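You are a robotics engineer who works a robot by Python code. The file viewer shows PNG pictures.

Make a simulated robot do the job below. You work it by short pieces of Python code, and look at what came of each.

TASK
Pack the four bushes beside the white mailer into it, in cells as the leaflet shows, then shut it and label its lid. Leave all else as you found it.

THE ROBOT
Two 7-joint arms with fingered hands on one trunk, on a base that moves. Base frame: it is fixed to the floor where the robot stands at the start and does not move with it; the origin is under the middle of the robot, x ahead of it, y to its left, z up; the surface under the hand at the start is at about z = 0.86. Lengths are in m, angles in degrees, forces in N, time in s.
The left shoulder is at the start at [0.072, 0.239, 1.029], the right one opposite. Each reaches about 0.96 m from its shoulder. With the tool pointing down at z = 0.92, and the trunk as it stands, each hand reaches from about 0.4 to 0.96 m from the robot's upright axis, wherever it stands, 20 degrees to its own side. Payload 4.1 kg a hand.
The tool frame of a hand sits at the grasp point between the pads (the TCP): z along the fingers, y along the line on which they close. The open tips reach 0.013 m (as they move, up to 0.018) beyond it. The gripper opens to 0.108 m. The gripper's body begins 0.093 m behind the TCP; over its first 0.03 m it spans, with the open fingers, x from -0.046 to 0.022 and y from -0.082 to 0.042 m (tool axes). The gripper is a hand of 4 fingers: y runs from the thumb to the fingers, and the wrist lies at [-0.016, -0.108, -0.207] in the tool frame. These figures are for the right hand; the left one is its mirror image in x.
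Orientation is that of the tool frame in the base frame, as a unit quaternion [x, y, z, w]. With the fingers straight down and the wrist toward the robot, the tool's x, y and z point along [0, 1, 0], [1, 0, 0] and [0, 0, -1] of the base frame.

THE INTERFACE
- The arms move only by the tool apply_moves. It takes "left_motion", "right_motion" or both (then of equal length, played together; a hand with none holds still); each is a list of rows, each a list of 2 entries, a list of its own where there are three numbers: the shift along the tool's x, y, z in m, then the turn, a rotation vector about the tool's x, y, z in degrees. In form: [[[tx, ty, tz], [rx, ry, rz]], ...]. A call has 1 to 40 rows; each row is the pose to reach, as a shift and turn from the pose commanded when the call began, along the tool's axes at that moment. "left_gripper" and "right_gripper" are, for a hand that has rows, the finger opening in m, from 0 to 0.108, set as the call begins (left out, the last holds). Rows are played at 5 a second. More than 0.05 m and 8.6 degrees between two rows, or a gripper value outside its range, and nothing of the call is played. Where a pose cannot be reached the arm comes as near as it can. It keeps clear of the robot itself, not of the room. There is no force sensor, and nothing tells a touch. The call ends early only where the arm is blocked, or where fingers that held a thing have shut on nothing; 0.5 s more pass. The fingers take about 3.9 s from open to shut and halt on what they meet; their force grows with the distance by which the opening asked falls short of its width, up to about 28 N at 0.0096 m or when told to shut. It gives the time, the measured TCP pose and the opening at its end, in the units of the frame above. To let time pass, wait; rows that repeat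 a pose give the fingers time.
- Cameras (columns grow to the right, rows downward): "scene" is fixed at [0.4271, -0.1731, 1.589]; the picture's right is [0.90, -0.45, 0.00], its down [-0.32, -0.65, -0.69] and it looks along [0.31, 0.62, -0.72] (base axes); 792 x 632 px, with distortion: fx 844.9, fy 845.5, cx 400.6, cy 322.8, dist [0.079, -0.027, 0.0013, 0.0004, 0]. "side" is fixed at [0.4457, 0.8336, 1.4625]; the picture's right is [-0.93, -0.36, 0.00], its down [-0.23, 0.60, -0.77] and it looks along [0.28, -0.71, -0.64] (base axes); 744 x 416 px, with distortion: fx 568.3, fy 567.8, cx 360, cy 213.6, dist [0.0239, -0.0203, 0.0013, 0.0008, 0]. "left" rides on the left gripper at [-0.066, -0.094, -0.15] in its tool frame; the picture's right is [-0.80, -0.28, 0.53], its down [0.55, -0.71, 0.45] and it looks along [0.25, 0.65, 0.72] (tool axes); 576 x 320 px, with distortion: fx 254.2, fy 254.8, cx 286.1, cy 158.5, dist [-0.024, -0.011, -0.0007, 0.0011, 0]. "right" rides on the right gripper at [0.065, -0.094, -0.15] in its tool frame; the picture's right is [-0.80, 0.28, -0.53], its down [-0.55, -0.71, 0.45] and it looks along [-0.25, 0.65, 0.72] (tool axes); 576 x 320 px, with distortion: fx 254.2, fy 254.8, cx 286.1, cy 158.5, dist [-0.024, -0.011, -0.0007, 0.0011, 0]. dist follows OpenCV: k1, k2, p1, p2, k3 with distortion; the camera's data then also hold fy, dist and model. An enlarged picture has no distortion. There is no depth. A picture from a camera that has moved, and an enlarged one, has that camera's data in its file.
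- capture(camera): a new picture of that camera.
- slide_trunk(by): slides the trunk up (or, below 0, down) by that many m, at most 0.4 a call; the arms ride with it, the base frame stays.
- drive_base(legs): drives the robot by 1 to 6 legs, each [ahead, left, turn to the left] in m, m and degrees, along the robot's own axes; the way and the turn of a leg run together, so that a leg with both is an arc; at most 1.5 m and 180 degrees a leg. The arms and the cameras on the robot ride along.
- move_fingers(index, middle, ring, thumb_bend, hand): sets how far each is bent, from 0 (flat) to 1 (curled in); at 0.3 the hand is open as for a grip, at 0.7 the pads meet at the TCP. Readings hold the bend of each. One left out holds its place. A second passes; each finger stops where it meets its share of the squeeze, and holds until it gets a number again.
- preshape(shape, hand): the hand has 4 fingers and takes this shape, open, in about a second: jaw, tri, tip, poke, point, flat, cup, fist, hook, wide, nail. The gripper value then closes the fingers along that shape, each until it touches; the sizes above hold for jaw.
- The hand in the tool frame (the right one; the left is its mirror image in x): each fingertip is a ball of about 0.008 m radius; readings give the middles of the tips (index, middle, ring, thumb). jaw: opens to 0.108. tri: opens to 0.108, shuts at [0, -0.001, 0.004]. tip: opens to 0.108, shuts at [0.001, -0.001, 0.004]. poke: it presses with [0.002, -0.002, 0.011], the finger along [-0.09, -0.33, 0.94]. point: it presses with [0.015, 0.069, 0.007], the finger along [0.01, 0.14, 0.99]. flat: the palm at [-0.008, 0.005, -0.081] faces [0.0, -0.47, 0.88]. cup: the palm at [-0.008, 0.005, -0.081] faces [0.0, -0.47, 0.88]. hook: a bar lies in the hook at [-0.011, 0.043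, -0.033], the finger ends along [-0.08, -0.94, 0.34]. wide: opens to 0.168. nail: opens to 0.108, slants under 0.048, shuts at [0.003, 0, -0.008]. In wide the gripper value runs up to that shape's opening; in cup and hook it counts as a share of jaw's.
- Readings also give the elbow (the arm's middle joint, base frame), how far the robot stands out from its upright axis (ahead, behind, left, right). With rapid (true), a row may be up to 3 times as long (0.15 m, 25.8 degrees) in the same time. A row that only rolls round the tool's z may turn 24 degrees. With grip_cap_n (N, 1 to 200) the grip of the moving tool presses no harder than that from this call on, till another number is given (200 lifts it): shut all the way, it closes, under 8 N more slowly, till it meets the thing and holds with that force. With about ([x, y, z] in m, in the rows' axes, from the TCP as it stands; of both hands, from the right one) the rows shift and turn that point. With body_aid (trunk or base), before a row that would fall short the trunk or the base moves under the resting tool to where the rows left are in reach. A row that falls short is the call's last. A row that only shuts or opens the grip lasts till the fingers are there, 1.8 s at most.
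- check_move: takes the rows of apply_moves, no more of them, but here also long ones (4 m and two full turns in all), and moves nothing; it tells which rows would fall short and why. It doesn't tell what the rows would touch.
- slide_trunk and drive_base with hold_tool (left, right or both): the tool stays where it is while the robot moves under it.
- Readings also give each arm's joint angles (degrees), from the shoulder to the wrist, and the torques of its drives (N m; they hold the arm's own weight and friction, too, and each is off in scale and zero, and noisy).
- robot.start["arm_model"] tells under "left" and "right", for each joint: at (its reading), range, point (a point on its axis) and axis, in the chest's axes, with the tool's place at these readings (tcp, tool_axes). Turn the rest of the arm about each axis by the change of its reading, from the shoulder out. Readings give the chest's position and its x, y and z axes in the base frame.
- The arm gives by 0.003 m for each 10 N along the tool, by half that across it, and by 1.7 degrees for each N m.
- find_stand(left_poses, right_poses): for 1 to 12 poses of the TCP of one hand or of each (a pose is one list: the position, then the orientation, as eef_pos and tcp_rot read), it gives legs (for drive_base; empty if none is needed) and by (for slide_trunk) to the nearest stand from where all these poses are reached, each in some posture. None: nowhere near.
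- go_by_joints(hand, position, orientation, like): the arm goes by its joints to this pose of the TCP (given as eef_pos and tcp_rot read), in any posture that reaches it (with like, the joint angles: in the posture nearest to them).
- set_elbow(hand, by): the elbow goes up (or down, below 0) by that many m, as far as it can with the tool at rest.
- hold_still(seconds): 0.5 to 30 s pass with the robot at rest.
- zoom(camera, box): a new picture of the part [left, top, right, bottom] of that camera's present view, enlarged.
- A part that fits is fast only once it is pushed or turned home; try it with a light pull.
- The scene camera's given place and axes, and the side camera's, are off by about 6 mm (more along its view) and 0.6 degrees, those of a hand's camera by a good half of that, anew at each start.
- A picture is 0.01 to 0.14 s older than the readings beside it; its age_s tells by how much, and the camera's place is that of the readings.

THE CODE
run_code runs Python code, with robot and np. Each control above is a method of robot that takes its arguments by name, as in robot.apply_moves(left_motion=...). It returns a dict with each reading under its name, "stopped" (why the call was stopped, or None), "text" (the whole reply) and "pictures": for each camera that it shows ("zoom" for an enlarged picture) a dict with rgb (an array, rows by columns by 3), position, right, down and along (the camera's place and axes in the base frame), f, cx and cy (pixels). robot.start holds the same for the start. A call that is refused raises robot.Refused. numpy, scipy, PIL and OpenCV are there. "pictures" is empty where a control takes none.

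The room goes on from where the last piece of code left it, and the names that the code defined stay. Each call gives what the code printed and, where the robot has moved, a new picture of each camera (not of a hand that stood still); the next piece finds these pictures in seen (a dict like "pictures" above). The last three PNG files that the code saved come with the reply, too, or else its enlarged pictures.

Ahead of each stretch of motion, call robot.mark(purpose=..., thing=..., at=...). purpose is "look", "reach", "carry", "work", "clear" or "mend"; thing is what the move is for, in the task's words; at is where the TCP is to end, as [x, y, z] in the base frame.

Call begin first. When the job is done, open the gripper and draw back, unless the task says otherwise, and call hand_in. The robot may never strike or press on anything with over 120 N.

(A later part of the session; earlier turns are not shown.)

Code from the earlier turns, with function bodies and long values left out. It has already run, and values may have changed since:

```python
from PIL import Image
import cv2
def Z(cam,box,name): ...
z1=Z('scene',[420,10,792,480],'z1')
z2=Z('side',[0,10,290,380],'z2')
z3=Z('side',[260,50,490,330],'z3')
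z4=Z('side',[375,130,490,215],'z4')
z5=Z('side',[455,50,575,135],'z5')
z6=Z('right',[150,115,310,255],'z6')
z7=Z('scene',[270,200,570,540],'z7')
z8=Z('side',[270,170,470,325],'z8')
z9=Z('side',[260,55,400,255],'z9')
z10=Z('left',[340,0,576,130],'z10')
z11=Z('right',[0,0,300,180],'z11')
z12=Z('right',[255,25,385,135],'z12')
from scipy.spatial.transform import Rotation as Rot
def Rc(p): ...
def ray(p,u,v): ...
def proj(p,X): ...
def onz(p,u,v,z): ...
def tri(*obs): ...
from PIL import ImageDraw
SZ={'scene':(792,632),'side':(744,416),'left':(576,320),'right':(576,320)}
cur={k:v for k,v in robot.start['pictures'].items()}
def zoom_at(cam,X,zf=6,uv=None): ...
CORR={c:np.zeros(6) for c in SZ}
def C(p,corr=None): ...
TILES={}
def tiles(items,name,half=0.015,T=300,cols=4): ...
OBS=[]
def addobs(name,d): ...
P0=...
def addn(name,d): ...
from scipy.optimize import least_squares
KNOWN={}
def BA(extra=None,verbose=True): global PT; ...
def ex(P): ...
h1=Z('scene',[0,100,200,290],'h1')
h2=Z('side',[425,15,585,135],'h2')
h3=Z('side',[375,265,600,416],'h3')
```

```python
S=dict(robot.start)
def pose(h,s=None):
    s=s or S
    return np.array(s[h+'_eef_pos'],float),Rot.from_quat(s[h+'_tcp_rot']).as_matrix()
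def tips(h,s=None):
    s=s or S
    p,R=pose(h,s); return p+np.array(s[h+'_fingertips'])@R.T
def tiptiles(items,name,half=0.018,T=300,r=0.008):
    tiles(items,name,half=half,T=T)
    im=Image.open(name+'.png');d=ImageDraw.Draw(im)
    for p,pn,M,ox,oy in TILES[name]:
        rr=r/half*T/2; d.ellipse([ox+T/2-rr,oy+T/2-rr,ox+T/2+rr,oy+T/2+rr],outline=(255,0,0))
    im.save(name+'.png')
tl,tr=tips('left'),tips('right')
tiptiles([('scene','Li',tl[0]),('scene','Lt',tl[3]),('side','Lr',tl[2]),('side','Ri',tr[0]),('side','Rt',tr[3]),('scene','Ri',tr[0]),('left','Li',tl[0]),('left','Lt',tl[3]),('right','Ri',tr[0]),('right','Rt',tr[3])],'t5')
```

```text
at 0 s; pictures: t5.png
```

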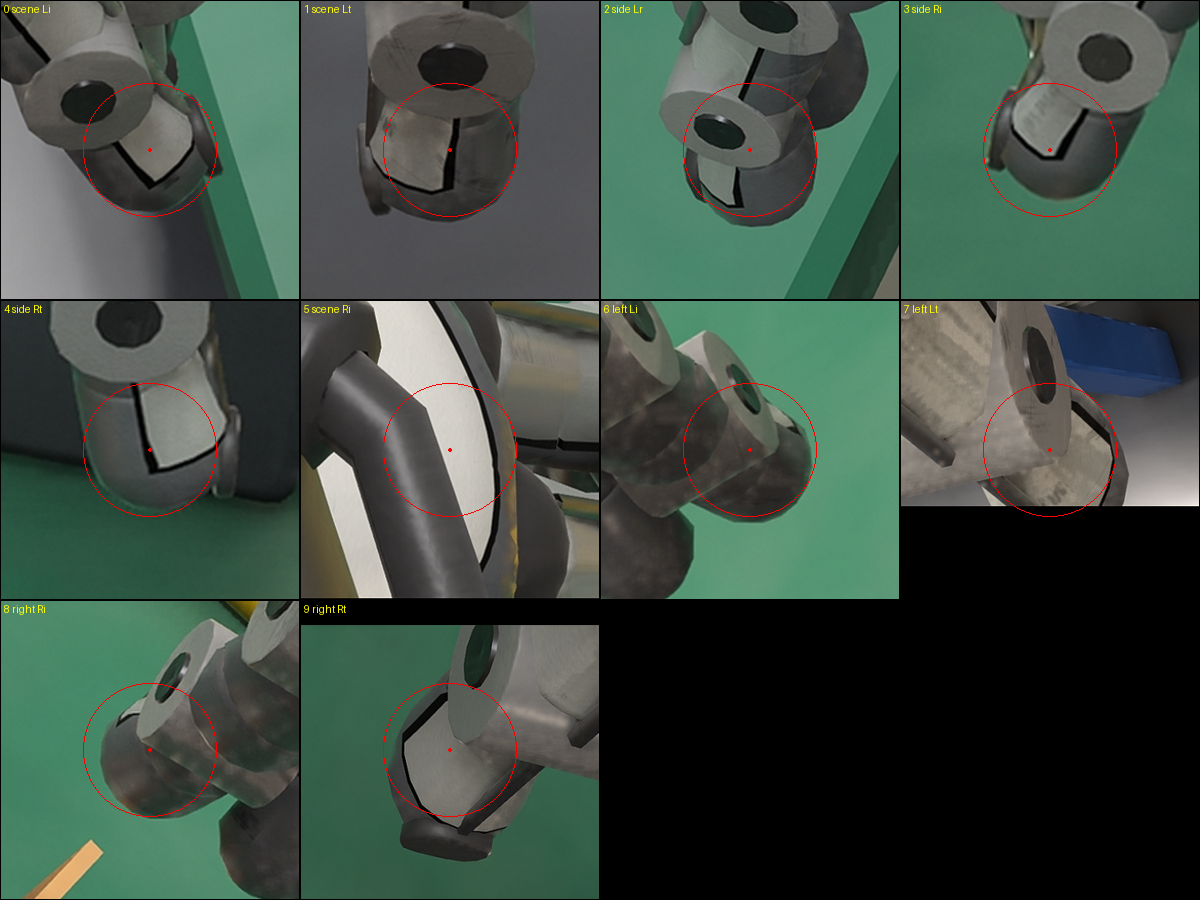

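```python
addn('t5',dict(Li0=[(148,149),(748,458)],Lt0=[(444,148),(1055,460)],Lr0=[(752,163)],Ri0=[(1059,137),(163,755)],Rt0=[(157,441),(460,760)]))
KNOWN.update(Li0=(tl[0],.0007),Lt0=(tl[3],.0007),Lr0=(tl[2],.0007),Ri0=(tr[0],.0007),Rt0=(tr[3],.0007))
BA(ex)
Ac=(PT['Atb']+PT['Atf'])/2;Bc=(PT['Btb']+PT['Btf'])/2
tiles([('side','Aslot',Ac-[0,0,.012]),('side','Bslot',Bc-[0,0,.012]),('right','Aslot',Ac),('right','Bslot',Bc)],'t6',half=0.02,T=500,cols=2)
b1=zoom_at('side',None,zf=5,uv=(285,125));Image.fromarray(b1['rgb']).save('b1.png')
b2=zoom_at('scene',None,zf=4,uv=(720,560));Image.fromarray(b2['rgb']).save('b2.png')
```

```text
scene [2.3397 0.2952 1.0078] [-0.4752  0.2951 -0.475 ]
side [2.1852 0.7401 4.6017] [ 0.0109 -0.2763 -0.1195]
left [-2.5232 -4.1201  4.2071] [-0.0705 -0.151   0.1349]
right [-2.8103  2.6228 -3.0163] [-0.0845 -0.1319  0.0752]
Abf [0.5633 0.0972 0.8656] [0.1 0.1]
Atb [0.686  0.0618 0.9156] [0. 0.]
Atf [0.5633 0.0974 0.9156] [0. 0.]
BLi [0.7153 0.3244 0.9311] [0.1 0.1]
BLo [0.719  0.3316 0.9314] [0.8 0.6 0.3]
BRi [0.7011 0.1743 0.9308] [0.1 0.1 0.1]
BRo [0.7034 0.1663 0.9313] [0.3 0.6 0.2]
Bbf [0.5494 0.0492 0.8656] [0. 0.]
Btb [0.6721 0.0139 0.9156] [0.1 0.1]
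Btf [0.5495 0.0494 0.9155] [0.1 0.1]
FLb [0.5741 0.3443 0.8613] [0.2 0.2]
FLi [0.5767 0.3375 0.9312] [0.2 0.2 0.1]
FLo [0.5735 0.3454 0.9314] [0.2 0.4 0.4]
FLw [0.5737 0.3415 0.9298] [0.2 0.3 0.2]
FRb [0.5585 0.1809 0.8612] [0.1 0.1 0.2]
FRi [0.5626 0.1876 0.9308] [0.1 0.1]
FRo [0.5578 0.1806 0.9313] [0.1 0.1]
FRw [0.5588 0.1838 0.9295] [0. 0.]
LfL [0.8346 0.5377 0.8647] [0.2 0.1 0.1]
LfLi [0.8388 0.529  0.8706] [0.1 0.1 0.1]
LfR [0.8876 0.122  0.8646] [0.1 0.1 0.2]
LfRi [0.8894 0.1314 0.8707] [0.1 0.1 0. ]
Li0 [0.5196 0.5088 1.0096] [0.2 0.2]
Lr0 [0.5204 0.5457 1.0137] [0.2]
Lt0 [0.3977 0.5249 1.0116] [0.2 0.2]
Ri0 [0.6217 0.0364 0.99  ] [0.3 0.1]
Rt0 [0.4995 0.0205 0.9921] [0.1 0.1]
lL [0.7178 0.3197 1.0714] [0.  0.1]
lR [0.7042 0.1784 1.0714] [0. 0.]
wL [0.7221 0.379  1.0438] [0. 0.]
wR [0.6972 0.1193 1.0437] [0.1 0.1]
at 0 s; pictures: t6.png, b1.png, b2.png
```

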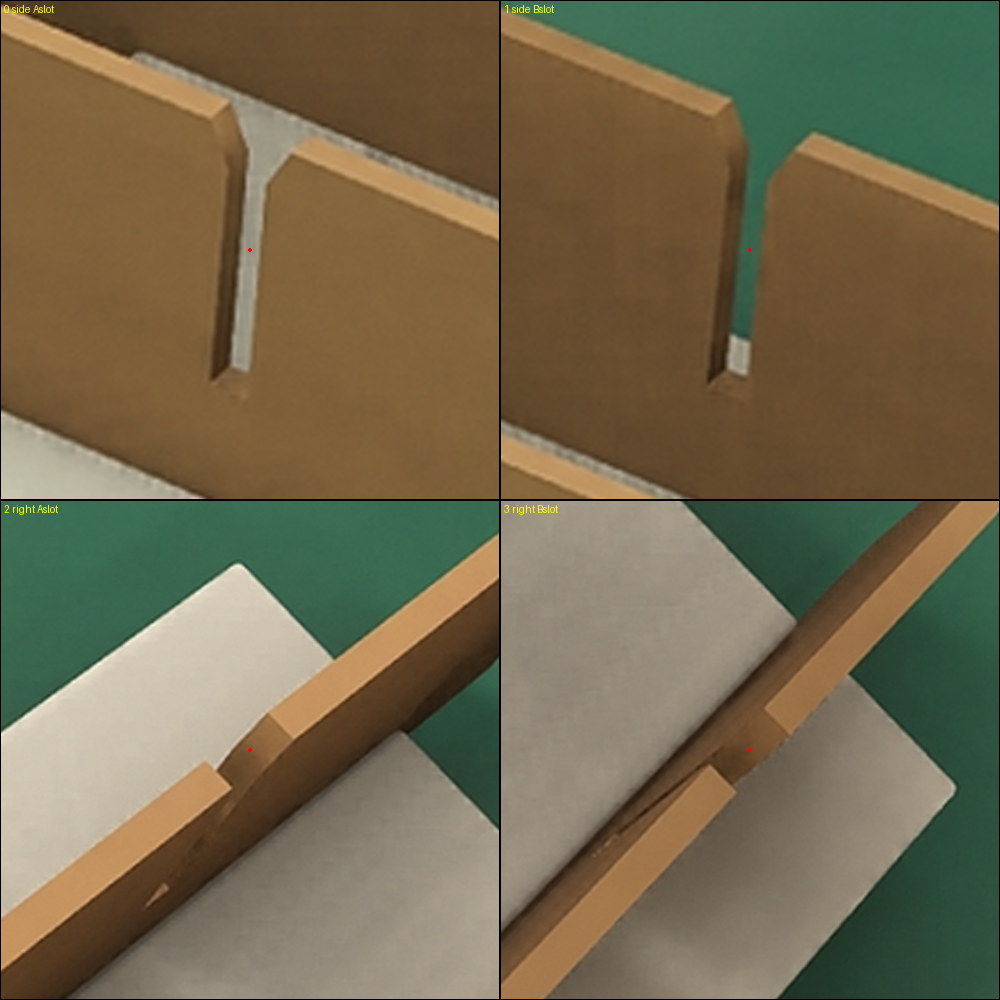

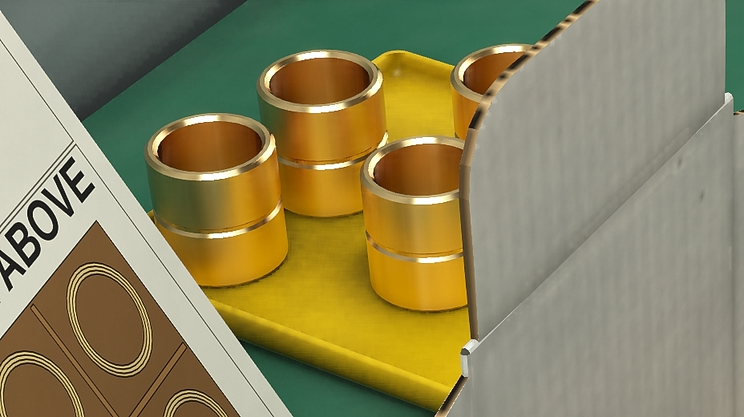

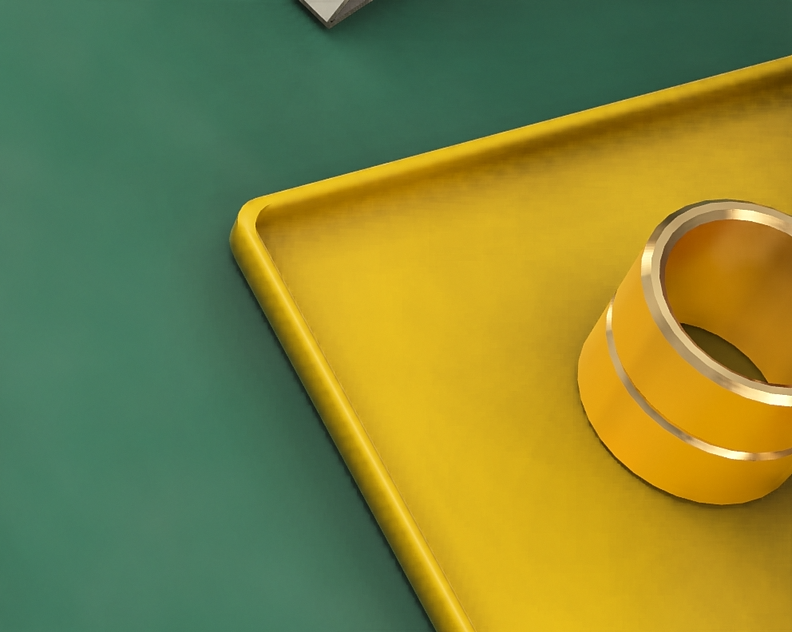

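```python
un=lambda v:np.array(v,float)/np.linalg.norm(v)
ey=un((PT['FLo']-PT['FRo']+PT['BLo']-PT['BRo'])*[1,1,0]);ex_=np.cross(ey,[0,0,1])
BO=(PT['FLi']+PT['FRi']+PT['BLi']+PT['BRi'])/4;BO[2]=0.86
BR=np.array([ex_,ey,[0,0,1]]).T
toB=lambda X:(np.array(X)-BO)@BR
frB=lambda x:BO+np.array(x,float)@BR.T
print(BO,np.degrees(np.arctan2(ex_[1],ex_[0])))
for n in ['FLi','FRi','BLi','BRi','FLo','BRo','FLw','FRw','lL','lR','wL','wR']: print(n,toB(PT[n])*1000)
def onplane(p,u,v,X0,n):
    o,d=ray(C(p),u,v); return o+d*((np.array(X0)-o)@n)/(d@n)
print('pad BL',toB(onz(C(z7),412,374,.866)),toB(onz(C(z11),189,50,.866)),toB(tri((C(z7),412,374),(C(z11),189,50))[0]))
print('pad BR',toB(tri((C(z8),343,132),(C(z10),314,3))[0]),toB(onz(C(z8),343,132,.866)))
X0=frB([.0700,0,0])
for uv in [(437,95),(437,50),(443,30),(455,28),(545,168),(559,215),(555,295),(611,457),(598,521),(570,527),(545,517),(533,500),(556,322)]: print(uv,toB(onplane(z7,*uv,X0,ex_))*1000)
print('b1',tri((C(b1),210,146),(C(z12),307,75)))
print('b2',tri((C(b1),320,80),(C(z12),368,139)))
print('b3',tri((C(b1),426,169),(C(z12),301,146)))
print('b4',onz(C(b1),512,73,.913))
l1=zoom_at('side',None,zf=6,uv=(520,92));Image.fromarray(l1['rgb']).save('l1.png')
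l2=zoom_at('right',None,zf=4,uv=(420,300));Image.fromarray(l2['rgb']).save('l2.png')
```

```text
[0.639 0.256 0.86 ] -5.4132253105201285
FLi [-69.6237  75.3154  71.1513]
FRi [-69.5373 -75.2266  70.7558]
BLi [69.588  75.3236 71.0697]
BRi [ 69.573  -75.4124  70.7933]
FLo [-73.6395  82.8239  71.4123]
BRo [ 72.6341 -83.1767  71.2518]
FLw [-73.0207  79.0018  69.7511]
FRw [-72.9913 -79.4187  69.467 ]
lL [ 72.43    70.9166 211.4342]
lR [ 72.2327 -71.0727 211.3793]
wL [ 71.1524 130.2754 183.7672]
wR [  70.8679 -130.5901  183.7272]
pad BL [0.0671 0.0642 0.006 ] [0.067  0.0647 0.006 ] [0.0672 0.0647 0.0056]
pad BR [ 0.0671 -0.0661  0.0046] [ 0.0663 -0.0646  0.006 ]
(437, 95) [ 70.      59.2508 225.261 ]
(437, 50) [ 70.      62.2063 250.7531]
(443, 30) [ 70.      57.0405 266.7328]
(455, 28) [ 70.      44.7097 277.4784]
(545, 168) [ 70.     -48.1861 276.1441]
(559, 215) [ 70.     -64.0473 263.9798]
(555, 295) [ 70.     -70.1729 220.8204]
(611, 457) [  70.     -131.8693  184.7424]
(598, 521) [  70.     -132.4868  137.1123]
(570, 527) [  70.     -112.8684  103.4053]
(545, 517) [ 70.     -91.2324  80.3444]
(533, 500) [ 70.     -78.4587  76.8348]
(556, 322) [ 70.     -74.2039 207.48  ]
b1 (array([0.9815, 0.0193, 0.9118]), array([0.0006, 0.0006]))
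b2 (array([ 0.9665, -0.0417,  0.9121]), array([0.0005, 0.0005]))
b3 (array([0.8968, 0.0048, 0.9121]), array([0.0003, 0.0003]))
b4 [ 0.8975 -0.0737  0.913 ]
at 0 s; pictures: l1.png, l2.png
```

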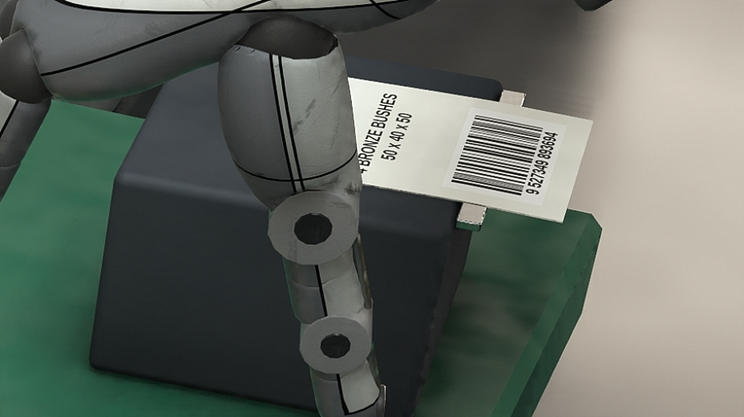

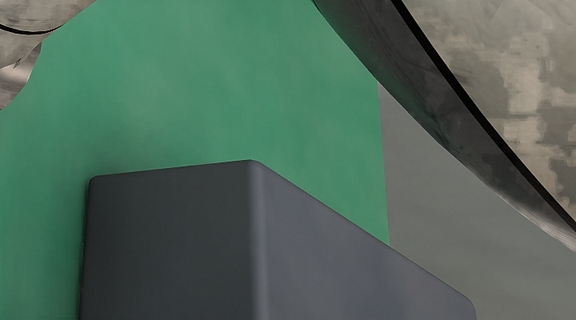

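```python
p,R=pose('right')
for n,uv,x in [('iMCP',(218,187),.012),('iPIP',(175,284),.019),('iDIP',(151,330),.018),('mPIP',(140,244),0),('mDIP',(133,304),-.001),('mMCP',(222,158),-.01),('tB',(373,172),.0),('tM',(390,279),.008),('tI',(403,348),.003),('cam',(568,110),.065),('flange',(460,60),-.016)]:
    print(n,(onplane(h2,*uv,p+R[:,0]*x,R[:,0])-p)@R*1000)
p,R=pose('left')
for n,uv,x in [('iMCP',(438,272),-.012),('iPIP',(530,400),-.019),('iDIP',(575,456),-.018),('mPIP',(581,327),0),('mDIP',(603,406),.001),('tB',(197,280),.0),('tM',(189,433),-.008),('tI',(182,522),-.003)]:
    print('L',n,(onplane(h1,*uv,p+R[:,0]*x,R[:,0])-p)@R*1000)
for n,uv,x in [('rMCP',(238,207),.032),('rPIP',(131,276),.039),('rDIP',(113,319),.037)]:
    print('L',n,(onplane(h3,*uv,p+R[:,0]*x,R[:,0])-p)@R*1000)
print('disp bot',tri((C(l1),91,368),(C(l2),92,178)),'top',tri((C(l1),116,181),(C(l2),255,161)))
print('disp front bot',onz(C(z5),428,386,.86))
print('holder',tri((C(z4),227,233),(C(z6),283,55)),tri((C(z4),394,345),(C(z6),173,135)),tri((C(z4),199,257),(C(z6),283,55)))
print('table edge',onz(C(cur['scene']),157,144,.86),onz(C(l1),582,212,.86))
print('leaflet top',tri((C(z1),450,15),(C(z2),-40,195)), onplane(z1,450,15,PT['LfL'],un(np.cross(PT['LfR']-PT['LfL'],PT['LfLi']-PT['LfL']))),onplane(z2,213,14,PT['LfL'],un(np.cross(PT['LfR']-PT['LfL'],PT['LfLi']-PT['LfL']))))
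```

```text
iMCP [ 12.      31.9996 -83.783 ]
iPIP [ 19.      44.685  -38.3487]
iDIP [ 18.      53.6179 -12.8194]
mPIP [ -0.      66.4978 -44.6631]
mDIP [ -1.      67.3943 -13.5054]
mMCP [-10.      35.9035 -86.8518]
tB [  0.     -30.3893 -95.951 ]
tM [  8.     -46.0591 -52.7929]
tI [  3.     -56.5929 -18.3627]
cam [  65.     -103.0548 -161.404 ]
flange [ -16.      -55.5604 -142.1758]
L iMCP [-12.      30.1701 -84.8732]
L iPIP [-19.      44.9886 -38.7231]
L iDIP [-18.      53.7526 -13.2368]
L mPIP [ -0.      66.6177 -44.5348]
L mDIP [  1.      67.7936 -13.1318]
L tB [ -0.     -30.6961 -93.9043]
L tM [ -8.     -46.2164 -51.3822]
L tI [ -3.     -56.5935 -17.8631]
L rMCP [ 32.      29.7382 -84.5406]
L rPIP [ 39.      57.6102 -46.7086]
L rDIP [ 37.      63.0155 -18.5945]
disp bot (array([ 0.6015, -0.1989,  0.8598]), array([0.0006, 0.0006])) top (array([ 0.6021, -0.1994,  0.9304]), array([0.0007, 0.0007]))
disp front bot [ 0.4927 -0.1987  0.86  ]
holder (array([0.6585, 0.0878, 0.8924]), array([0.0001, 0.0001])) (array([0.5925, 0.1094, 0.8787]), array([0.0003, 0.0003])) (array([0.6683, 0.0875, 0.8795]), array([0.0003, 0.0003]))
table edge [0.5779 0.9068 0.86  ] [ 0.4571 -0.3732  0.86  ]
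leaflet top (array([0.9899, 0.5633, 1.1212]), array([0.0028, 0.0028])) [0.9742 0.5443 1.1308] [1.0234 0.1553 1.1301]
at 0 s; pictures: none, as the robot has not moved
```

```python
from scipy.spatial import cKDTree
AM=robot.start['arm_model']
def RV(v): return Rot.from_rotvec(np.radians(np.array(v,float))).as_matrix()
def YZ(y,z):
    z=un(z);y=un(np.array(y,float)-z*(z@np.array(y,float)));return np.array([np.cross(y,z),y,z]).T
def DOWN(yaw): a=np.radians(yaw);return YZ([np.cos(a),np.sin(a),0],[0,0,-1])
def ang(A,B): return np.degrees(Rot.from_matrix(A.T@B).magnitude())
def lerp(a,b,t): return (a[0]+(b[0]-a[0])*t, a[1]@Rot.from_rotvec(Rot.from_matrix(a[1].T@b[1]).as_rotvec()*t).as_matrix())
def dense(W,blend=0.04,n=30):
    W=[(np.array(w[0],float),w[1],(w[2] if len(w)>2 else blend)) for w in W]
    L=[max(np.linalg.norm(b[0]-a[0]),ang(a[1],b[1])*0.002,1e-6) for a,b in zip(W,W[1:])]
    out=[W[0][:2]];t0=0
    for i in range(len(W)-1):
        t1=1 if i==len(W)-2 else 1-min(.5,W[i+1][2]/L[i])
        out+=[lerp(W[i],W[i+1],t) for t in np.linspace(t0,t1,n)[1:]]
        if i<len(W)-2:
            t0=min(.5,W[i+1][2]/L[i+1]);a=lerp(W[i],W[i+1],t1);c=lerp(W[i+1],W[i+2],t0)
            out+=[lerp(lerp(a,W[i+1],t),lerp(W[i+1],c,t),t) for t in np.linspace(0,1,n)[1:]]
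    return out
def timed(D,v=0.036,w=7.5,v0=0.012,v1=0.006,N=None):
    ds=np.array([max(np.linalg.norm(b[0]-a[0]),ang(a[1],b[1])*v/w,1e-9) for a,b in zip(D,D[1:])])
    s=np.r_[0,np.cumsum(ds)];m=(s[1:]+s[:-1])/2
    sp=np.minimum(v,np.minimum(v0+.45*m,v1+.4*(s[-1]-m)))
    t=np.r_[0,np.cumsum(ds/sp)];N=N or max(1,int(np.ceil(t[-1])))
    out=[]
    for tt in np.linspace(0,t[-1],N+1)[1:]:
        i=min(np.searchsorted(t,tt)-1,len(ds)-1);out.append(lerp(D[i],D[i+1],min(1,(tt-t[i])/(t[i+1]-t[i]))))
    return out
def path(h,wps,blend=0.04,start=None,**k): return timed(dense([start or pose(h)]+list(wps),blend),**k)
def rows(P,ref): return [[(ref[1].T@(p-ref[0])).tolist(),np.degrees(Rot.from_matrix(ref[1].T@R).as_rotvec()).tolist()] for p,R in P]
def FK(h,q,s=None):
    s=s or S;m=AM[h];Ch=np.array(s['chest axes']).T;c=np.array(s['chest position'])
    R=Ch.copy();t=c.copy();pts=[];axs=[]
    for i in range(7):
        a=np.array(m['axis'][i]);p=np.array(m['point'][i]);pts.append(R@p+t);axs.append(R@a)
        Ri=RV(a*(q[i]-m['at'][i]));t=t+R@(p-Ri@p);R=R@Ri
    return R@np.array(m['tcp'])+t,R@np.array(m['tool_axes']).T,np.array(pts),np.array(axs)
def IK(h,P,q,s=None):
    q=np.array(q,float);rg=np.array(AM[h]['range'])
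    for it in range(40):
        p,R,pts,axs=FK(h,q,s);e=np.r_[P[0]-p,.3*Rot.from_matrix(P[1]@R.T).as_rotvec()]
        if np.linalg.norm(e)<2e-4 and it>2:break
        J=np.vstack([np.cross(axs,p-pts).T,.3*axs.T]);Ji=J.T@np.linalg.inv(J@J.T+1e-4*np.eye(6))
        g=np.maximum(0,rg[:,0]+15-q)-np.maximum(0,q-rg[:,1]+15)
        q=np.clip(q+np.degrees(Ji@e)+(np.eye(7)-Ji@J)@g*.3,rg[:,0],rg[:,1])
    return q,np.linalg.norm(e)
def seg(a,b,r0,r1=None,n=4):
    r1=r0 if r1 is None else r1
    return [np.r_[np.array(a)*(1-t)+np.array(b)*t,r0*(1-t)+r1*t] for t in np.linspace(0,1,n)]
FING={'i':[(12,31,-84),(10,45,-38.5),(9,53.7,-13),(9,61,4)],'m':[(-10,35,-87),(-10,66.5,-44.6),(-10,67.5,-13.3),(-10,62,4)],'r':[(-30,30,-85),(-29,57.6,-46.7),(-28,63,-18.6),(-28,62,0)],'t':[(-5,-30,-95),(-6,-46,-52),(-7,-56.6,-18),(-7,-61.5,2)]}
def hand_spheres(h,w,shape='jaw'):
    sp=[];lab=[]
    for f,J in FING.items():
        J=np.array(J,float);sg=-1 if f=='t' else 1
        if (shape=='tip' and f in 'mr') or (shape=='tri' and f=='r'):
            J=np.array([J[0],J[0]+[0,-25,45],J[0]+[0,-50,30],J[0]+[0,-45,15]])
        else:
            ty=sg*(w*500+8)-J[0,1];d=J[3]-J[0];a=np.arcsin(np.clip(ty/np.hypot(d[1],d[2]),-1,1))-np.arctan2(d[1],d[2])
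            r=J-J[0];J2=J.copy();J2[:,1]=J[0,1]+r[:,1]*np.cos(a)+r[:,2]*np.sin(a);zz=-r[:,1]*np.sin(a)+r[:,2]*np.cos(a);J2[:,2]=J[0,2]+zz*d[2]/zz[3];J=J2
            if f=='t':J[:,0]+=np.array([0,.45,.8,1])*8*(1-w/.108)
            if f=='i' and shape=='tip':J[:,0]-=np.array([0,.5,.8,1])*8
        for k,(r0,r1) in enumerate([(17,14),(12,10.5),(10,9)] if f=='t' else [(11,10),(10,9),(9,8)]):
            s_=seg(J[k],J[k+1],r0,r1);sp+=s_;lab+=[f+str(k)]*len(s_)
    for x in (8,-13,-34):
        s_=seg((x,25,-90),(x*.7-4,-40,-125),16,22,5);sp+=s_;lab+=['palm']*5
    sp+=[np.array([-16,-66,-152,42.]),np.array([-16,-108,-207,68.]),np.array([65,-103,-161,28.])];lab+=['flange','wrist','cam']
    sp=np.array(sp)/1000
    if h=='left':sp[:,0]*=-1
    return sp,lab
def quad(o,a,b,st=0.004):
    a=np.array(a,float);b=np.array(b,float)
    u,v=np.meshgrid(np.linspace(0,1,max(2,int(np.linalg.norm(a)/st)+1)),np.linspace(0,1,max(2,int(np.linalg.norm(b)/st)+1)))
    return np.array(o)+u.reshape(-1,1)*a+v.reshape(-1,1)*b
ENV={}
def setenv(n,pts): ENV[n]=cKDTree(np.vstack(pts))
setenv('walls',[frB(quad([-.07,y,0],[.14,0,0],[0,0,.071],.003)) for y in(-.083,-.075,.075,.083)]+[frB(quad([x,-.08,0],[0,.16,0],[0,0,.07],.003)) for x in(-.073,-.07,.07)])
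setenv('lid',[frB(quad([.071,-.071,.07],[0,.142,0],[0,0,.207])),frB(quad([.071,-.131,.11],[0,.262,0],[0,0,.085])),frB(quad([.071,-.105,.08],[0,.21,0],[0,0,.127]))])
setenv('leaflet',[quad(PT['LfL'],PT['LfR']-PT['LfL'],[.15,.02,.26],.008)])
setenv('disp',[quad([.49,-.199,.86],[.112,0,0],[0,0,.072]),quad([.45,-.199,.932],[.152,0,0],[0,-.11,0])])
setenv('table',[quad([.457,-.373,.86],[.12,1.28,0],[.7,-.066,0],.008)])
setenv('A',[quad(PT['Abf'],PT['Atb']-PT['Atf'],[0,0,.05],.003)])
setenv('B',[quad(PT['Bbf'],PT['Btb']-PT['Btf'],[0,0,.05],.003)])
def clear(h,P,w=0.03,shape='jaw',q=None,skip=(),show=0.03,s=None):
    q=S[h+'_joint angles'] if q is None else q;best={};emax=0
    ws=w if np.ndim(w) else [w]*len(P)
    for i,(p,R) in enumerate(P):
        sp,lab=hand_spheres(h,ws[i],shape);q,e=IK(h,(p,R),q,s);emax=max(e,emax);pts=FK(h,q,s)[2]
        X=np.vstack([np.c_[p+sp[:,:3]@R.T,sp[:,3]],seg(pts[3],pts[5],.06,.06,7),seg(pts[1],pts[3],.06,.06,6)]);lab=lab+['forearm']*7+['upper']*6
        for n,T in ENV.items():
            if n in skip:continue
            d=T.query(X[:,:3])[0]-X[:,3];j=d.argmin()
            if n not in best or d[j]<best[n][0]:best[n]=(d[j],i,lab[j])
    print(h,len(P),'rows; ik err %.4f'%emax,'q',np.round(q),'elbow',np.round(pts[3],2),{n:(round(b[0]*1000),b[1],b[2]) for n,b in best.items() if b[0]<show})
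    return q
def chk(h,P): print(robot.check_move(**{h+'_motion':rows(P,pose(h))})['text'])
CMD={}
def show(hs=('left','right')):
    for h in hs:
        p,R=pose(h);e=''
        if h in CMD:e='err mm %s deg %s'%(np.round((p-CMD[h][0])*1000,1),np.round(np.degrees(Rot.from_matrix(R@CMD[h][1].T).as_rotvec()),2))
        print(h,p,e,'w',S[h+'_gripper_width'],'q',S[h+'_joint angles'],'elb',S[h+'_elbow'],'\n   tips',S[h+'_fingertips'],'tq',S[h+'_joint torques'])
def upd(r):
    S.update({k:v for k,v in r.items() if k!='pictures'})
    for c,p in r.get('pictures',{}).items():
        if c in SZ:p['cam']=c;cur[c]=p
    if r.get('stopped'):print('STOPPED',r['stopped'],r['text'][:600])
    return r
def go(left=None,right=None,lg=None,rg=None,usecmd=(),quiet=False,**k):
    Ps={h:list(P) for h,P in(('left',left),('right',right)) if P is not None};n=max(map(len,Ps.values()))
    ref={h:(CMD[h] if h in usecmd else pose(h)) for h in Ps}
    for h in Ps:Ps[h]+= [Ps[h][-1]]*(n-len(Ps[h]))
    for i in range(0,n,40):
        a={h+'_motion':rows(P[i:i+40],ref[h]) for h,P in Ps.items()}
        if i==0:
            if lg is not None:a['left_gripper']=lg
            if rg is not None:a['right_gripper']=rg
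        r=upd(robot.apply_moves(**a,**k))
        for h in Ps:CMD[h]=ref[h]=Ps[h][i:i+40][-1]
        if r['stopped']:break
    if not quiet:show(Ps)
    return r
dB=un((PT['Btb']-PT['Btf'])*[1,1,0]);nB=np.cross([0,0,1],dB)
Ac=(PT['Atb']+PT['Atf'])/2;Bc=(PT['Btb']+PT['Btf'])/2
Rg=YZ(nB,[0,0,-1]);UP=np.array([0,0,1.])
gB=Bc-dB*0.044-UP*0.009
P1=path('right',[(gB+UP*.045,Rg),(gB,Rg)],blend=.03)
q=clear('right',P1,np.maximum(.03,.108-np.arange(len(P1))*.0055))
HO=np.array([.50,.10,1.06])
RhR=YZ([1,0,0],[0,1,0]);RhL=YZ([1,0,0],[0,-1,0])
hR=HO+[0,-.016,.044];hL=HO+[0,.017,-.024]
P2=path('right',[(gB+UP*.06,Rg),(hR,RhR)],start=(gB,Rg));q=clear('right',P2,.003,q=q,skip=['B'])
P3=path('left',[(hL+[0,.07,0],RhL),(hL,RhL)]);ql=clear('left',P3,.04)
chk('right',[(gB+UP*.045,Rg),(gB,Rg),(gB+UP*.06,Rg),(hR,RhR)])
chk('left',[(hL+[0,.07,0],RhL),(hL,RhL),(frB([0,.024,.12]),DOWN(-5.4)),(frB([0,.024,.048]),DOWN(-5.4))])
```

```text
right 14 rows; ik err 0.0914 q [  77.   38.  -52.   91.  -90.   70. -172.] elbow [ 0.45 -0.36  1.02] {'A': (3, 13, 'm1'), 'B': (17, 13, 't2')}
right 20 rows; ik err 0.0903 q [  50.   25.  -15.  128. -135.   62.  -70.] elbow [ 0.4  -0.35  0.84] {'disp': (-20, 13, 'forearm'), 'table': (-1, 15, 'forearm'), 'A': (20, 0, 'm1')}
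left 18 rows; ik err 0.0281 q [ 19.  43.  -5. 144.  58. -47. 103.] elbow [0.22 0.49 0.78] {}
right hand would fall short: row 1, 2, 3, 4 (row 1: joint 7 at its end (1 is at the shoulder); short by 0.008 m and 12.0 degrees; another posture of the arm reaches the last pose; with body_aid the robot looks for a place from which the rows are in reach)
right fingertips at the last pose, as now bent (base frame): [[0.56, 0.087, 1.115], [0.561, 0.087, 1.096], [0.561, 0.083, 1.078], [0.438, 0.085, 1.098]]
every row is in reach
left fingertips at the last pose, as now bent (base frame): [[0.7, 0.265, 0.905], [0.702, 0.284, 0.905], [0.705, 0.302, 0.909], [0.58, 0.293, 0.907]]
at 0 s; pictures: scene, side
```

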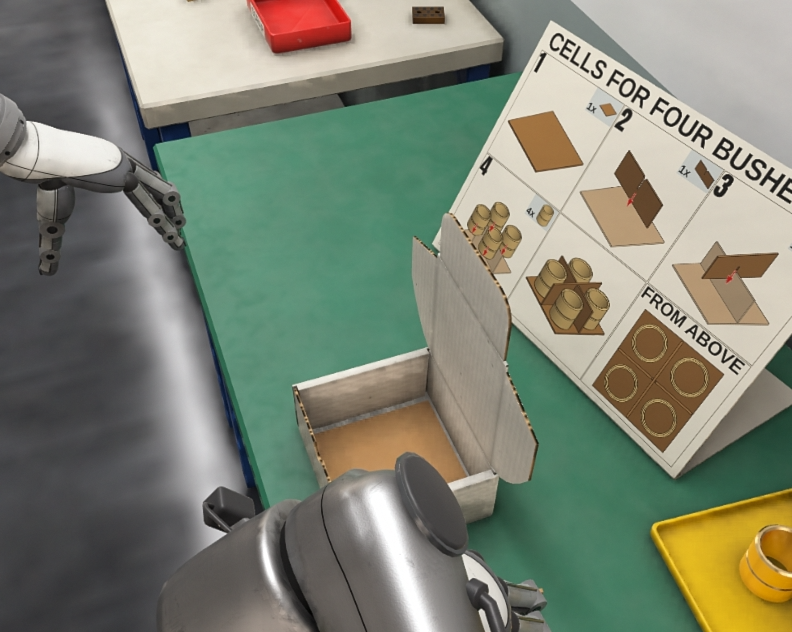

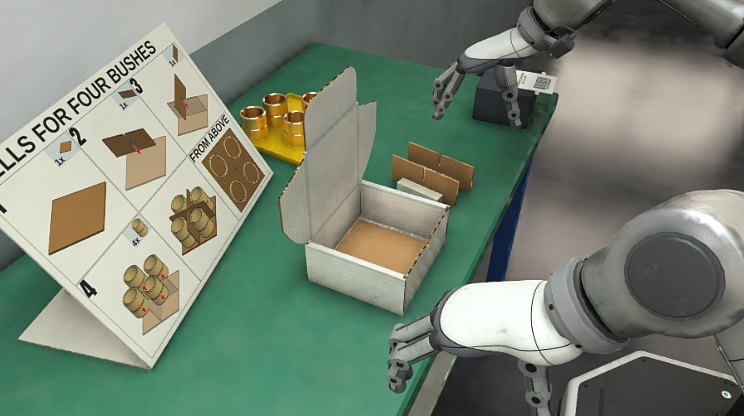

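```python
def sim_state(dz,dx=0,dy=0):
    s=dict(S);s['chest position']=np.array(S['chest position'])+[dx,dy,dz];return s
def family(h,P,s,q0):
    # walk along the arm's self-motion
    q,e=IK(h,P,q0,s);out=[]
    rg=np.array(AM[h]['range'])
    for sg in(-1,1):
        qq=q.copy();last=None
        for k in range(7):
            p,R,pts,axs=FK(h,qq,s);J=np.vstack([np.cross(axs,p-pts).T,.3*axs.T]);n=np.linalg.svd(J)[2][-1]
            n=n*np.sign(n[2])*sg if last is None else n*np.sign(n@last);last=n
            if k>0 or sg>0:out.append((pts[3][2],np.round(qq),np.round(pts[3],2),round(e,3)))
            qq,e=IK(h,P,qq+n*30,s)
            if e>.002:break
    for o in sorted(out,key=lambda o:o[0]):print('   ',o[1:])
s=sim_state(.2)
qn=[50,40,-40,100,70,-60,0]
for n,P in dict(gB=(gB,Rg),ho=(hR+[0,0,.06],RhR),boxA=(frB([-.02,0,.047]),DOWN(84.6)),b1=(np.array([.98,.02,.9]),DOWN(40)),cell=(frB([.03,.03,.047]),DOWN(40)),
     wing=(frB([.05,-.06,.17]),YZ([.8,.6,0],[-.6,.8,0])),lab=(np.array([.465,-.25,.932]),YZ([0,0,-1],[1,0,0])),lab2=(np.array([.465,-.25,.932]),YZ([0,0,1],[1,0,0]))).items():
    print(n);family('right',P,s,qn)
for n,P in dict(ho=(hL+[0,0,.06],RhL),boxB=(frB([0,.024,.047]),DOWN(-5.4))).items():
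    print('L',n);family('left',P,s,S['left_joint angles'])
```

```text
(array([ 57., -23., -15.,  59.,  29., -83., -37.]), array([ 0.35, -0.03,  1.04]), np.float64(0.0))
    (array([ 58., -16., -27.,  61.,  41., -79., -30.]), array([ 0.37, -0.07,  1.04]), np.float64(0.0))
    (array([ 63.,  -7., -43.,  64.,  56., -71., -22.]), array([ 0.4 , -0.11,  1.06]), np.float64(0.0))
    (array([ 71.,   1., -61.,  66.,  71., -59., -14.]), array([ 0.44, -0.14,  1.11]), np.float64(0.0))
    (array([ 81.,   6., -78.,  67.,  87., -46., -11.]), array([ 0.46, -0.15,  1.17]), np.float64(0.0))
    (array([ 92.,   6., -93.,  67., 105., -34., -13.]), array([ 0.46, -0.13,  1.23]), np.float64(0.0))
    (array([ 100.,    4., -105.,   64.,  126.,  -27.,  -23.]), array([ 0.45, -0.1 ,  1.27]), np.float64(0.0))
    (array([ 105.,    0., -113.,   60.,  149.,  -25.,  -37.]), array([ 0.44, -0.07,  1.29]), np.float64(0.0))
    (array([ 107.,   -1., -116.,   58.,  158.,  -26.,  -43.]), array([ 0.43, -0.06,  1.3 ]), np.float64(0.0))
    (array([ 107.,   -1., -117.,   57.,  160.,  -26.,  -44.]), array([ 0.43, -0.06,  1.3 ]), np.float64(0.0))
b1
    (array([  7.,  43.,  33.,  87., 164.,  23., 172.]), array([ 0.14, -0.51,  0.97]), np.float64(0.214))
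cell
    (array([ 61., -23., -28.,  49.,  10., -67.,  16.]), array([ 0.35, -0.02,  1.06]), np.float64(0.0))
    (array([ 61., -23., -28.,  49.,  11., -67.,  16.]), array([ 0.35, -0.02,  1.06]), np.float64(0.0))
    (array([ 61., -23., -28.,  49.,  11., -67.,  16.]), array([ 0.35, -0.02,  1.06]), np.float64(0.0))
    (array([ 61., -23., -29.,  49.,  11., -67.,  16.]), array([ 0.35, -0.02,  1.06]), np.float64(0.0))
    (array([ 63., -19., -36.,  51.,  17., -67.,  21.]), array([ 0.36, -0.04,  1.06]), np.float64(0.0))
    (array([ 67., -11., -53.,  54.,  31., -64.,  31.]), array([ 0.4 , -0.07,  1.08]), np.float64(0.0))
    (array([ 76.,  -5., -71.,  58.,  45., -57.,  43.]), array([ 0.43, -0.09,  1.12]), np.float64(0.0))
    (array([ 86.,  -1., -90.,  60.,  59., -46.,  54.]), array([ 0.44, -0.1 ,  1.18]), np.float64(0.0))
    (array([  97.,   -1., -108.,   61.,   72.,  -34.,   63.]), array([ 0.44, -0.08,  1.24]), np.float64(0.0))
    (array([ 107.,   -6., -126.,   62.,   86.,  -20.,   70.]), array([ 0.42, -0.04,  1.28]), np.float64(0.0))
    (array([ 117.,  -18., -144.,   56.,  140.,  -10.,   39.]), array([0.37, 0.03, 1.3 ]), np.float64(0.0))
    (array([ 113.,  -11., -137.,   61.,  100.,  -12.,   68.]), array([ 0.4 , -0.01,  1.3 ]), np.float64(0.0))
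    (array([ 116.,  -15., -142.,   60.,  119.,   -9.,   56.]), array([0.38, 0.01, 1.3 ]), np.float64(0.0))
wing
    (array([ 55.,  -8.,   5.,  53.,  83., -74.,  15.]), array([ 0.39, -0.13,  1.03]), np.float64(0.0))
    (array([ 56.,   0., -13.,  53., 102., -64.,  14.]), array([ 0.41, -0.18,  1.03]), np.float64(0.0))
    (array([ 58., -15.,  24.,  52.,  67., -82.,  12.]), array([ 0.38, -0.09,  1.04]), np.float64(0.0))
    (array([ 60.,   8., -31.,  51., 122., -56.,   9.]), array([ 0.43, -0.21,  1.06]), np.float64(0.0))
    (array([ 64., -21.,  44.,  50.,  51., -89.,   7.]), array([ 0.38, -0.06,  1.06]), np.float64(0.0))
    (array([ 71., -23.,  64.,  47.,  37., -93.,   1.]), array([ 0.39, -0.04,  1.09]), np.float64(0.0))
    (array([ 66.,  12., -46.,  47., 144., -52.,   1.]), array([ 0.44, -0.22,  1.09]), np.float64(0.0))
    (array([ 70.,  14., -57.,  43., 159., -51.,  -6.]), array([ 0.45, -0.22,  1.12]), np.float64(0.0))
    (array([ 70.,  14., -57.,  43., 159., -51.,  -6.]), array([ 0.45, -0.22,  1.12]), np.float64(0.0))
    (array([ 70.,  14., -58.,  43., 159., -51.,  -6.]), array([ 0.45, -0.22,  1.12]), np.float64(0.0))
    (array([ 70.,  14., -58.,  43., 159., -51.,  -6.]), array([ 0.45, -0.22,  1.12]), np.float64(0.0))
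    (array([ 70.,  14., -58.,  43., 159., -51.,  -6.]), array([ 0.45, -0.22,  1.12]), np.float64(0.0))
    (array([ 80., -22.,  87.,  43.,  20., -95.,  -7.]), array([ 0.4 , -0.04,  1.13]), np.float64(0.0))
lab
    (array([ 37.,  67., -97., 144., -23., -86., -74.]), array([ 0.24, -0.56,  1.1 ]), np.float64(0.006))
lab2
    (array([-26.,   1., -13., 113.,   3.,  39.,  -8.]), array([-0.08, -0.23,  0.87]), np.float64(0.0))
    (array([-26.,  -9.,  -4., 109., -16.,  42.,  10.]), array([-0.06, -0.17,  0.87]), np.float64(0.0))
    (array([-25.,  11., -20., 117.,  23.,  40., -25.]), array([-0.08, -0.3 ,  0.88]), np.float64(0.0))
    (array([-23., -20.,   7., 106., -34.,  49.,  25.]), array([-0.03, -0.11,  0.88]), np.float64(0.0))
    (array([-22., -22.,  11., 105., -39.,  51.,  29.]), array([-0.02, -0.09,  0.88]), np.float64(0.0))
    (array([-22., -22.,  11., 105., -39.,  51.,  29.]), array([-0.02, -0.09,  0.88]), np.float64(0.0))
    (array([-22., -23.,  11., 105., -39.,  51.,  29.]), array([-0.02, -0.09,  0.88]), np.float64(0.0))
    (array([-22., -23.,  11., 105., -39.,  51.,  29.]), array([-0.02, -0.09,  0.88]), np.float64(0.0))
    (array([-22., -23.,  12., 105., -39.,  52.,  30.]), array([-0.02, -0.09,  0.88]), np.float64(0.0))
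    (array([-22., -23.,  12., 105., -39.,  52.,  30.]), array([-0.02, -0.09,  0.88]), np.float64(0.0))
    (array([-23.,  23., -28., 121.,  42.,  46., -42.]), array([-0.06, -0.37,  0.89]), np.float64(0.0))
    (array([-17.,  36., -38., 123.,  57.,  57., -54.]), array([-0.02, -0.44,  0.92]), np.float64(0.0))
    (array([ -7.,  47., -53., 124.,  67.,  72., -62.]), array([ 0.05, -0.5 ,  0.95]), np.float64(0.0))
L ho
    (array([  5.,   8.,   8., 141.,  68., -69.,  63.]), array([0.13, 0.29, 0.85]), np.float64(0.0))
    (array([ 10.,  -9.,  20., 141.,  66., -87.,  56.]), array([0.17, 0.19, 0.86]), np.float64(0.0))
    (array([  3.,  25.,  -3., 141.,  66., -49.,  70.]), array([0.12, 0.4 , 0.88]), np.float64(0.0))
    (array([  17.,  -20.,   31.,  141.,   63., -101.,   51.]), array([0.2 , 0.12, 0.89]), np.float64(0.0))
    (array([  18.,  -20.,   31.,  141.,   63., -101.,   50.]), array([0.2 , 0.12, 0.89]), np.float64(0.0))
    (array([  18.,  -20.,   31.,  141.,   63., -101.,   50.]), array([0.2 , 0.11, 0.89]), np.float64(0.0))
    (array([  18.,  -20.,   31.,  141.,   63., -101.,   50.]), array([0.2 , 0.11, 0.89]), np.float64(0.0))
    (array([  4.,  41., -14., 140.,  60., -31.,  81.]), array([0.12, 0.49, 0.94]), np.float64(0.0))
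    (array([  6.,  52., -24., 139.,  47., -18.,  96.]), array([0.14, 0.53, 0.99]), np.float64(0.0))
    (array([  9.,  58., -32., 136.,  28., -10., 115.]), array([0.15, 0.55, 1.02]), np.float64(0.0))
    (array([ 11.,  60., -36., 133.,   7.,  -5., 135.]), array([0.15, 0.56, 1.03]), np.float64(0.0))
    (array([ 12.,  61., -36., 126., -25.,   1., 169.]), array([0.16, 0.56, 1.04]), np.float64(0.0))
    (array([ 12.,  61., -37., 129., -13.,  -1., 156.]), array([0.16, 0.56, 1.04]), np.float64(0.0))
L boxB
    (array([ 25.,  14.,  -2., 111.,  13., -96.,   9.]), array([0.27, 0.31, 0.9 ]), np.float64(0.0))
    (array([ 29.,  -1.,  11., 108.,   1., -99.,  -8.]), array([0.28, 0.22, 0.91]), np.float64(0.0))
    (array([ 36., -13.,  26., 106., -11., -98., -23.]), array([0.3 , 0.14, 0.93]), np.float64(0.0))
    (array([ 24.,  30., -15., 113.,  24., -90.,  26.]), array([0.26, 0.41, 0.94]), np.float64(0.0))
    (array([ 45., -21.,  42., 105., -20., -95., -36.]), array([0.32, 0.09, 0.97]), np.float64(0.0))
    (array([ 28.,  45., -30., 114.,  32., -80.,  42.]), array([0.27, 0.48, 1.  ]), np.float64(0.0))
    (array([ 36.,  58., -47., 116.,  36., -70.,  55.]), array([0.28, 0.53, 1.08]), np.float64(0.0))
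    (array([ 49.,  67., -66., 116.,  37., -59.,  67.]), array([0.3 , 0.55, 1.16]), np.float64(0.0))
    (array([ 63.,  71., -87., 116.,  35., -51.,  79.]), array([0.32, 0.55, 1.22]), np.float64(0.0))
    (array([  78.,   71., -108.,  116.,   31.,  -43.,   91.]), array([0.33, 0.53, 1.27]), np.float64(0.0))
    (array([  92.,   68., -127.,  114.,   24.,  -35.,  105.]), array([0.35, 0.5 , 1.32]), np.float64(0.0))
    (array([ 101.,   64., -140.,  112.,   16.,  -29.,  120.]), array([0.37, 0.48, 1.36]), np.float64(0.0))
    (array([ 104.,   61., -147.,  111.,   10.,  -26.,  129.]), array([0.38, 0.46, 1.37]), np.float64(0.0))
at 0 s; pictures: none, as the robot has not moved
```

```python
family('right',(gB+UP*.09,Rg),s,qn)
print('ho');family('right',(hR+[0.03,0,.06],RhR),s,qn)
def pq(P): return list(map(float,P[0]))+Rot.from_matrix(P[1]).as_quat().tolist()
print(robot.find_stand(right_poses=[pq(([.98,.02,.9],DOWN(40))),pq(([.967,-.04,.9],DOWN(-50)))])['text'])
```

```text
(array([  41.,   -8.,  -13.,  109.,   35., -115.,  -21.]), array([ 0.33, -0.14,  0.96]), np.float64(0.0))
    (array([  41.,   -7.,  -14.,  109.,   37., -114.,  -20.]), array([ 0.34, -0.15,  0.96]), np.float64(0.0))
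    (array([  41.,   -8.,  -13.,  109.,   35., -115.,  -22.]), array([ 0.33, -0.14,  0.96]), np.float64(0.0))
    (array([  41.,   -9.,  -13.,  109.,   34., -115.,  -22.]), array([ 0.33, -0.14,  0.96]), np.float64(0.0))
    (array([  44.,    6.,  -24.,  111.,   49., -104.,   -9.]), array([ 0.36, -0.23,  0.97]), np.float64(0.0))
    (array([ 49.,  20., -36., 113.,  59., -90.,   1.]), array([ 0.39, -0.3 ,  1.02]), np.float64(0.0))
    (array([ 59.,  32., -50., 114.,  67., -74.,   9.]), array([ 0.42, -0.36,  1.09]), np.float64(0.0))
    (array([ 71.,  41., -67., 115.,  72., -57.,  15.]), array([ 0.44, -0.39,  1.18]), np.float64(0.0))
    (array([ 86.,  45., -86., 115.,  76., -41.,  20.]), array([ 0.44, -0.38,  1.27]), np.float64(0.0))
    (array([ 100.,   44., -105.,  115.,   77.,  -24.,   27.]), array([ 0.44, -0.35,  1.35]), np.float64(0.0))
    (array([ 111.,   40., -121.,  115.,   72.,  -10.,   37.]), array([ 0.43, -0.31,  1.41]), np.float64(0.0))
    (array([ 115.,   38., -128.,  113.,   58.,   -3.,   53.]), array([ 0.43, -0.3 ,  1.42]), np.float64(0.0))
    (array([ 115.,   37., -132.,  111.,   37.,    1.,   73.]), array([ 0.43, -0.29,  1.42]), np.float64(0.0))
ho
    (array([ 22.,   3., -27., 134.,  25., -58.,  90.]), array([ 0.24, -0.23,  0.88]), np.float64(0.0))
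    (array([ 18., -12., -18., 134.,  28., -69.,  74.]), array([ 0.21, -0.14,  0.88]), np.float64(0.0))
    (array([ 17., -21., -13., 134.,  29., -75.,  66.]), array([ 0.19, -0.09,  0.9 ]), np.float64(0.0))
    (array([ 17., -21., -13., 134.,  29., -76.,  65.]), array([ 0.19, -0.09,  0.9 ]), np.float64(0.0))
    (array([ 17., -21., -13., 134.,  29., -76.,  65.]), array([ 0.19, -0.09,  0.9 ]), np.float64(0.0))
    (array([ 17., -21., -13., 134.,  29., -76.,  65.]), array([ 0.19, -0.09,  0.9 ]), np.float64(0.0))
    (array([ 27.,  17., -37., 133.,  18., -48., 109.]), array([ 0.28, -0.32,  0.91]), np.float64(0.0))
    (array([ 34.,  29., -47., 131.,   7., -40., 129.]), array([ 0.31, -0.38,  0.96]), np.float64(0.0))
    (array([ 41.,  38., -56., 129.,  -7., -35., 150.]), array([ 0.34, -0.42,  1.01]), np.float64(0.0))
    (array([ 47.,  43., -63., 127., -17., -33., 166.]), array([ 0.36, -0.44,  1.06]), np.float64(0.0))
    (array([ 48.,  44., -65., 127., -18., -33., 169.]), array([ 0.36, -0.44,  1.06]), np.float64(0.0))
    (array([ 49.,  44., -65., 126., -19., -33., 169.]), array([ 0.36, -0.44,  1.06]), np.float64(0.0))
    (array([ 49.,  44., -65., 126., -19., -33., 169.]), array([ 0.36, -0.44,  1.07]), np.float64(0.0))
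legs: [[0.225, 0.0, 0.0], [0.0, 0.0, 15.0]]
by: 0.0
at 0 s; pictures: scene, side
```

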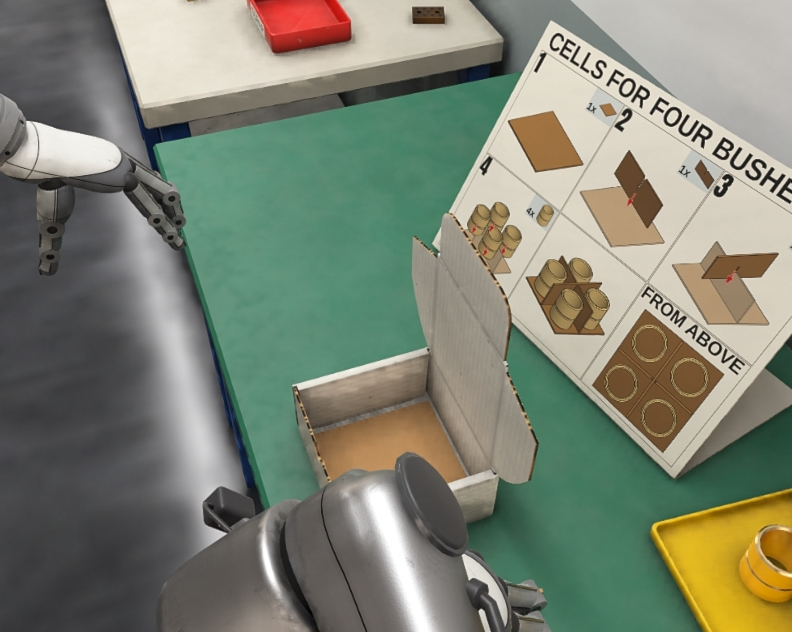

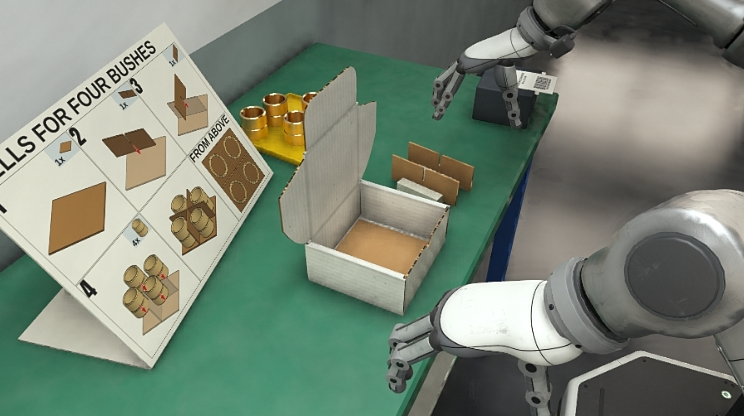

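```python
q0=np.array(S['right_joint angles']);q1=np.array([71,41,-67,115,72,-57,15.])
mind=1
for t in np.linspace(0,1,11):
    p,R,pts,_=FK('right',q0+(q1-q0)*t,s);sp,lab=hand_spheres('right',.108)
    d=min((T.query(p+sp[:,:3]@R.T)[0]-sp[:,3]).min() for T in ENV.values());mind=min(mind,d);print(np.round(p,3),round(d,3))
if mind>.05:
    robot.mark(purpose='reach',thing='divider to be turned slot down',at=gB.tolist())
    upd(robot.slide_trunk(by=0.2));show()
    lab0=zoom_at('side',None,zf=6,uv=(515,92));Image.fromarray(lab0['rgb']).save('lab0.png')
    r=upd(robot.go_by_joints(hand='right',position=(gB+UP*.09).tolist(),orientation=Rot.from_matrix(Rg).as_quat().tolist(),like=q1.tolist()))
    CMD['right']=(gB+UP*.09,Rg);print(r['text']);show(['right'])
```

```text
[0.557 0.026 1.197] 0.167
[0.479 0.091 1.185] 0.176
[0.411 0.144 1.22 ] 0.226
[0.382 0.18  1.286] 0.276
[0.404 0.198 1.353] 0.295
[0.471 0.199 1.391] 0.278
[0.556 0.186 1.377] 0.246
[0.628 0.162 1.31 ] 0.186
[0.66  0.129 1.205] 0.091
[0.639 0.09  1.092] 0.042
[0.569 0.043 0.998] 0.072
at 0 s; pictures: none, as the robot has not moved
```

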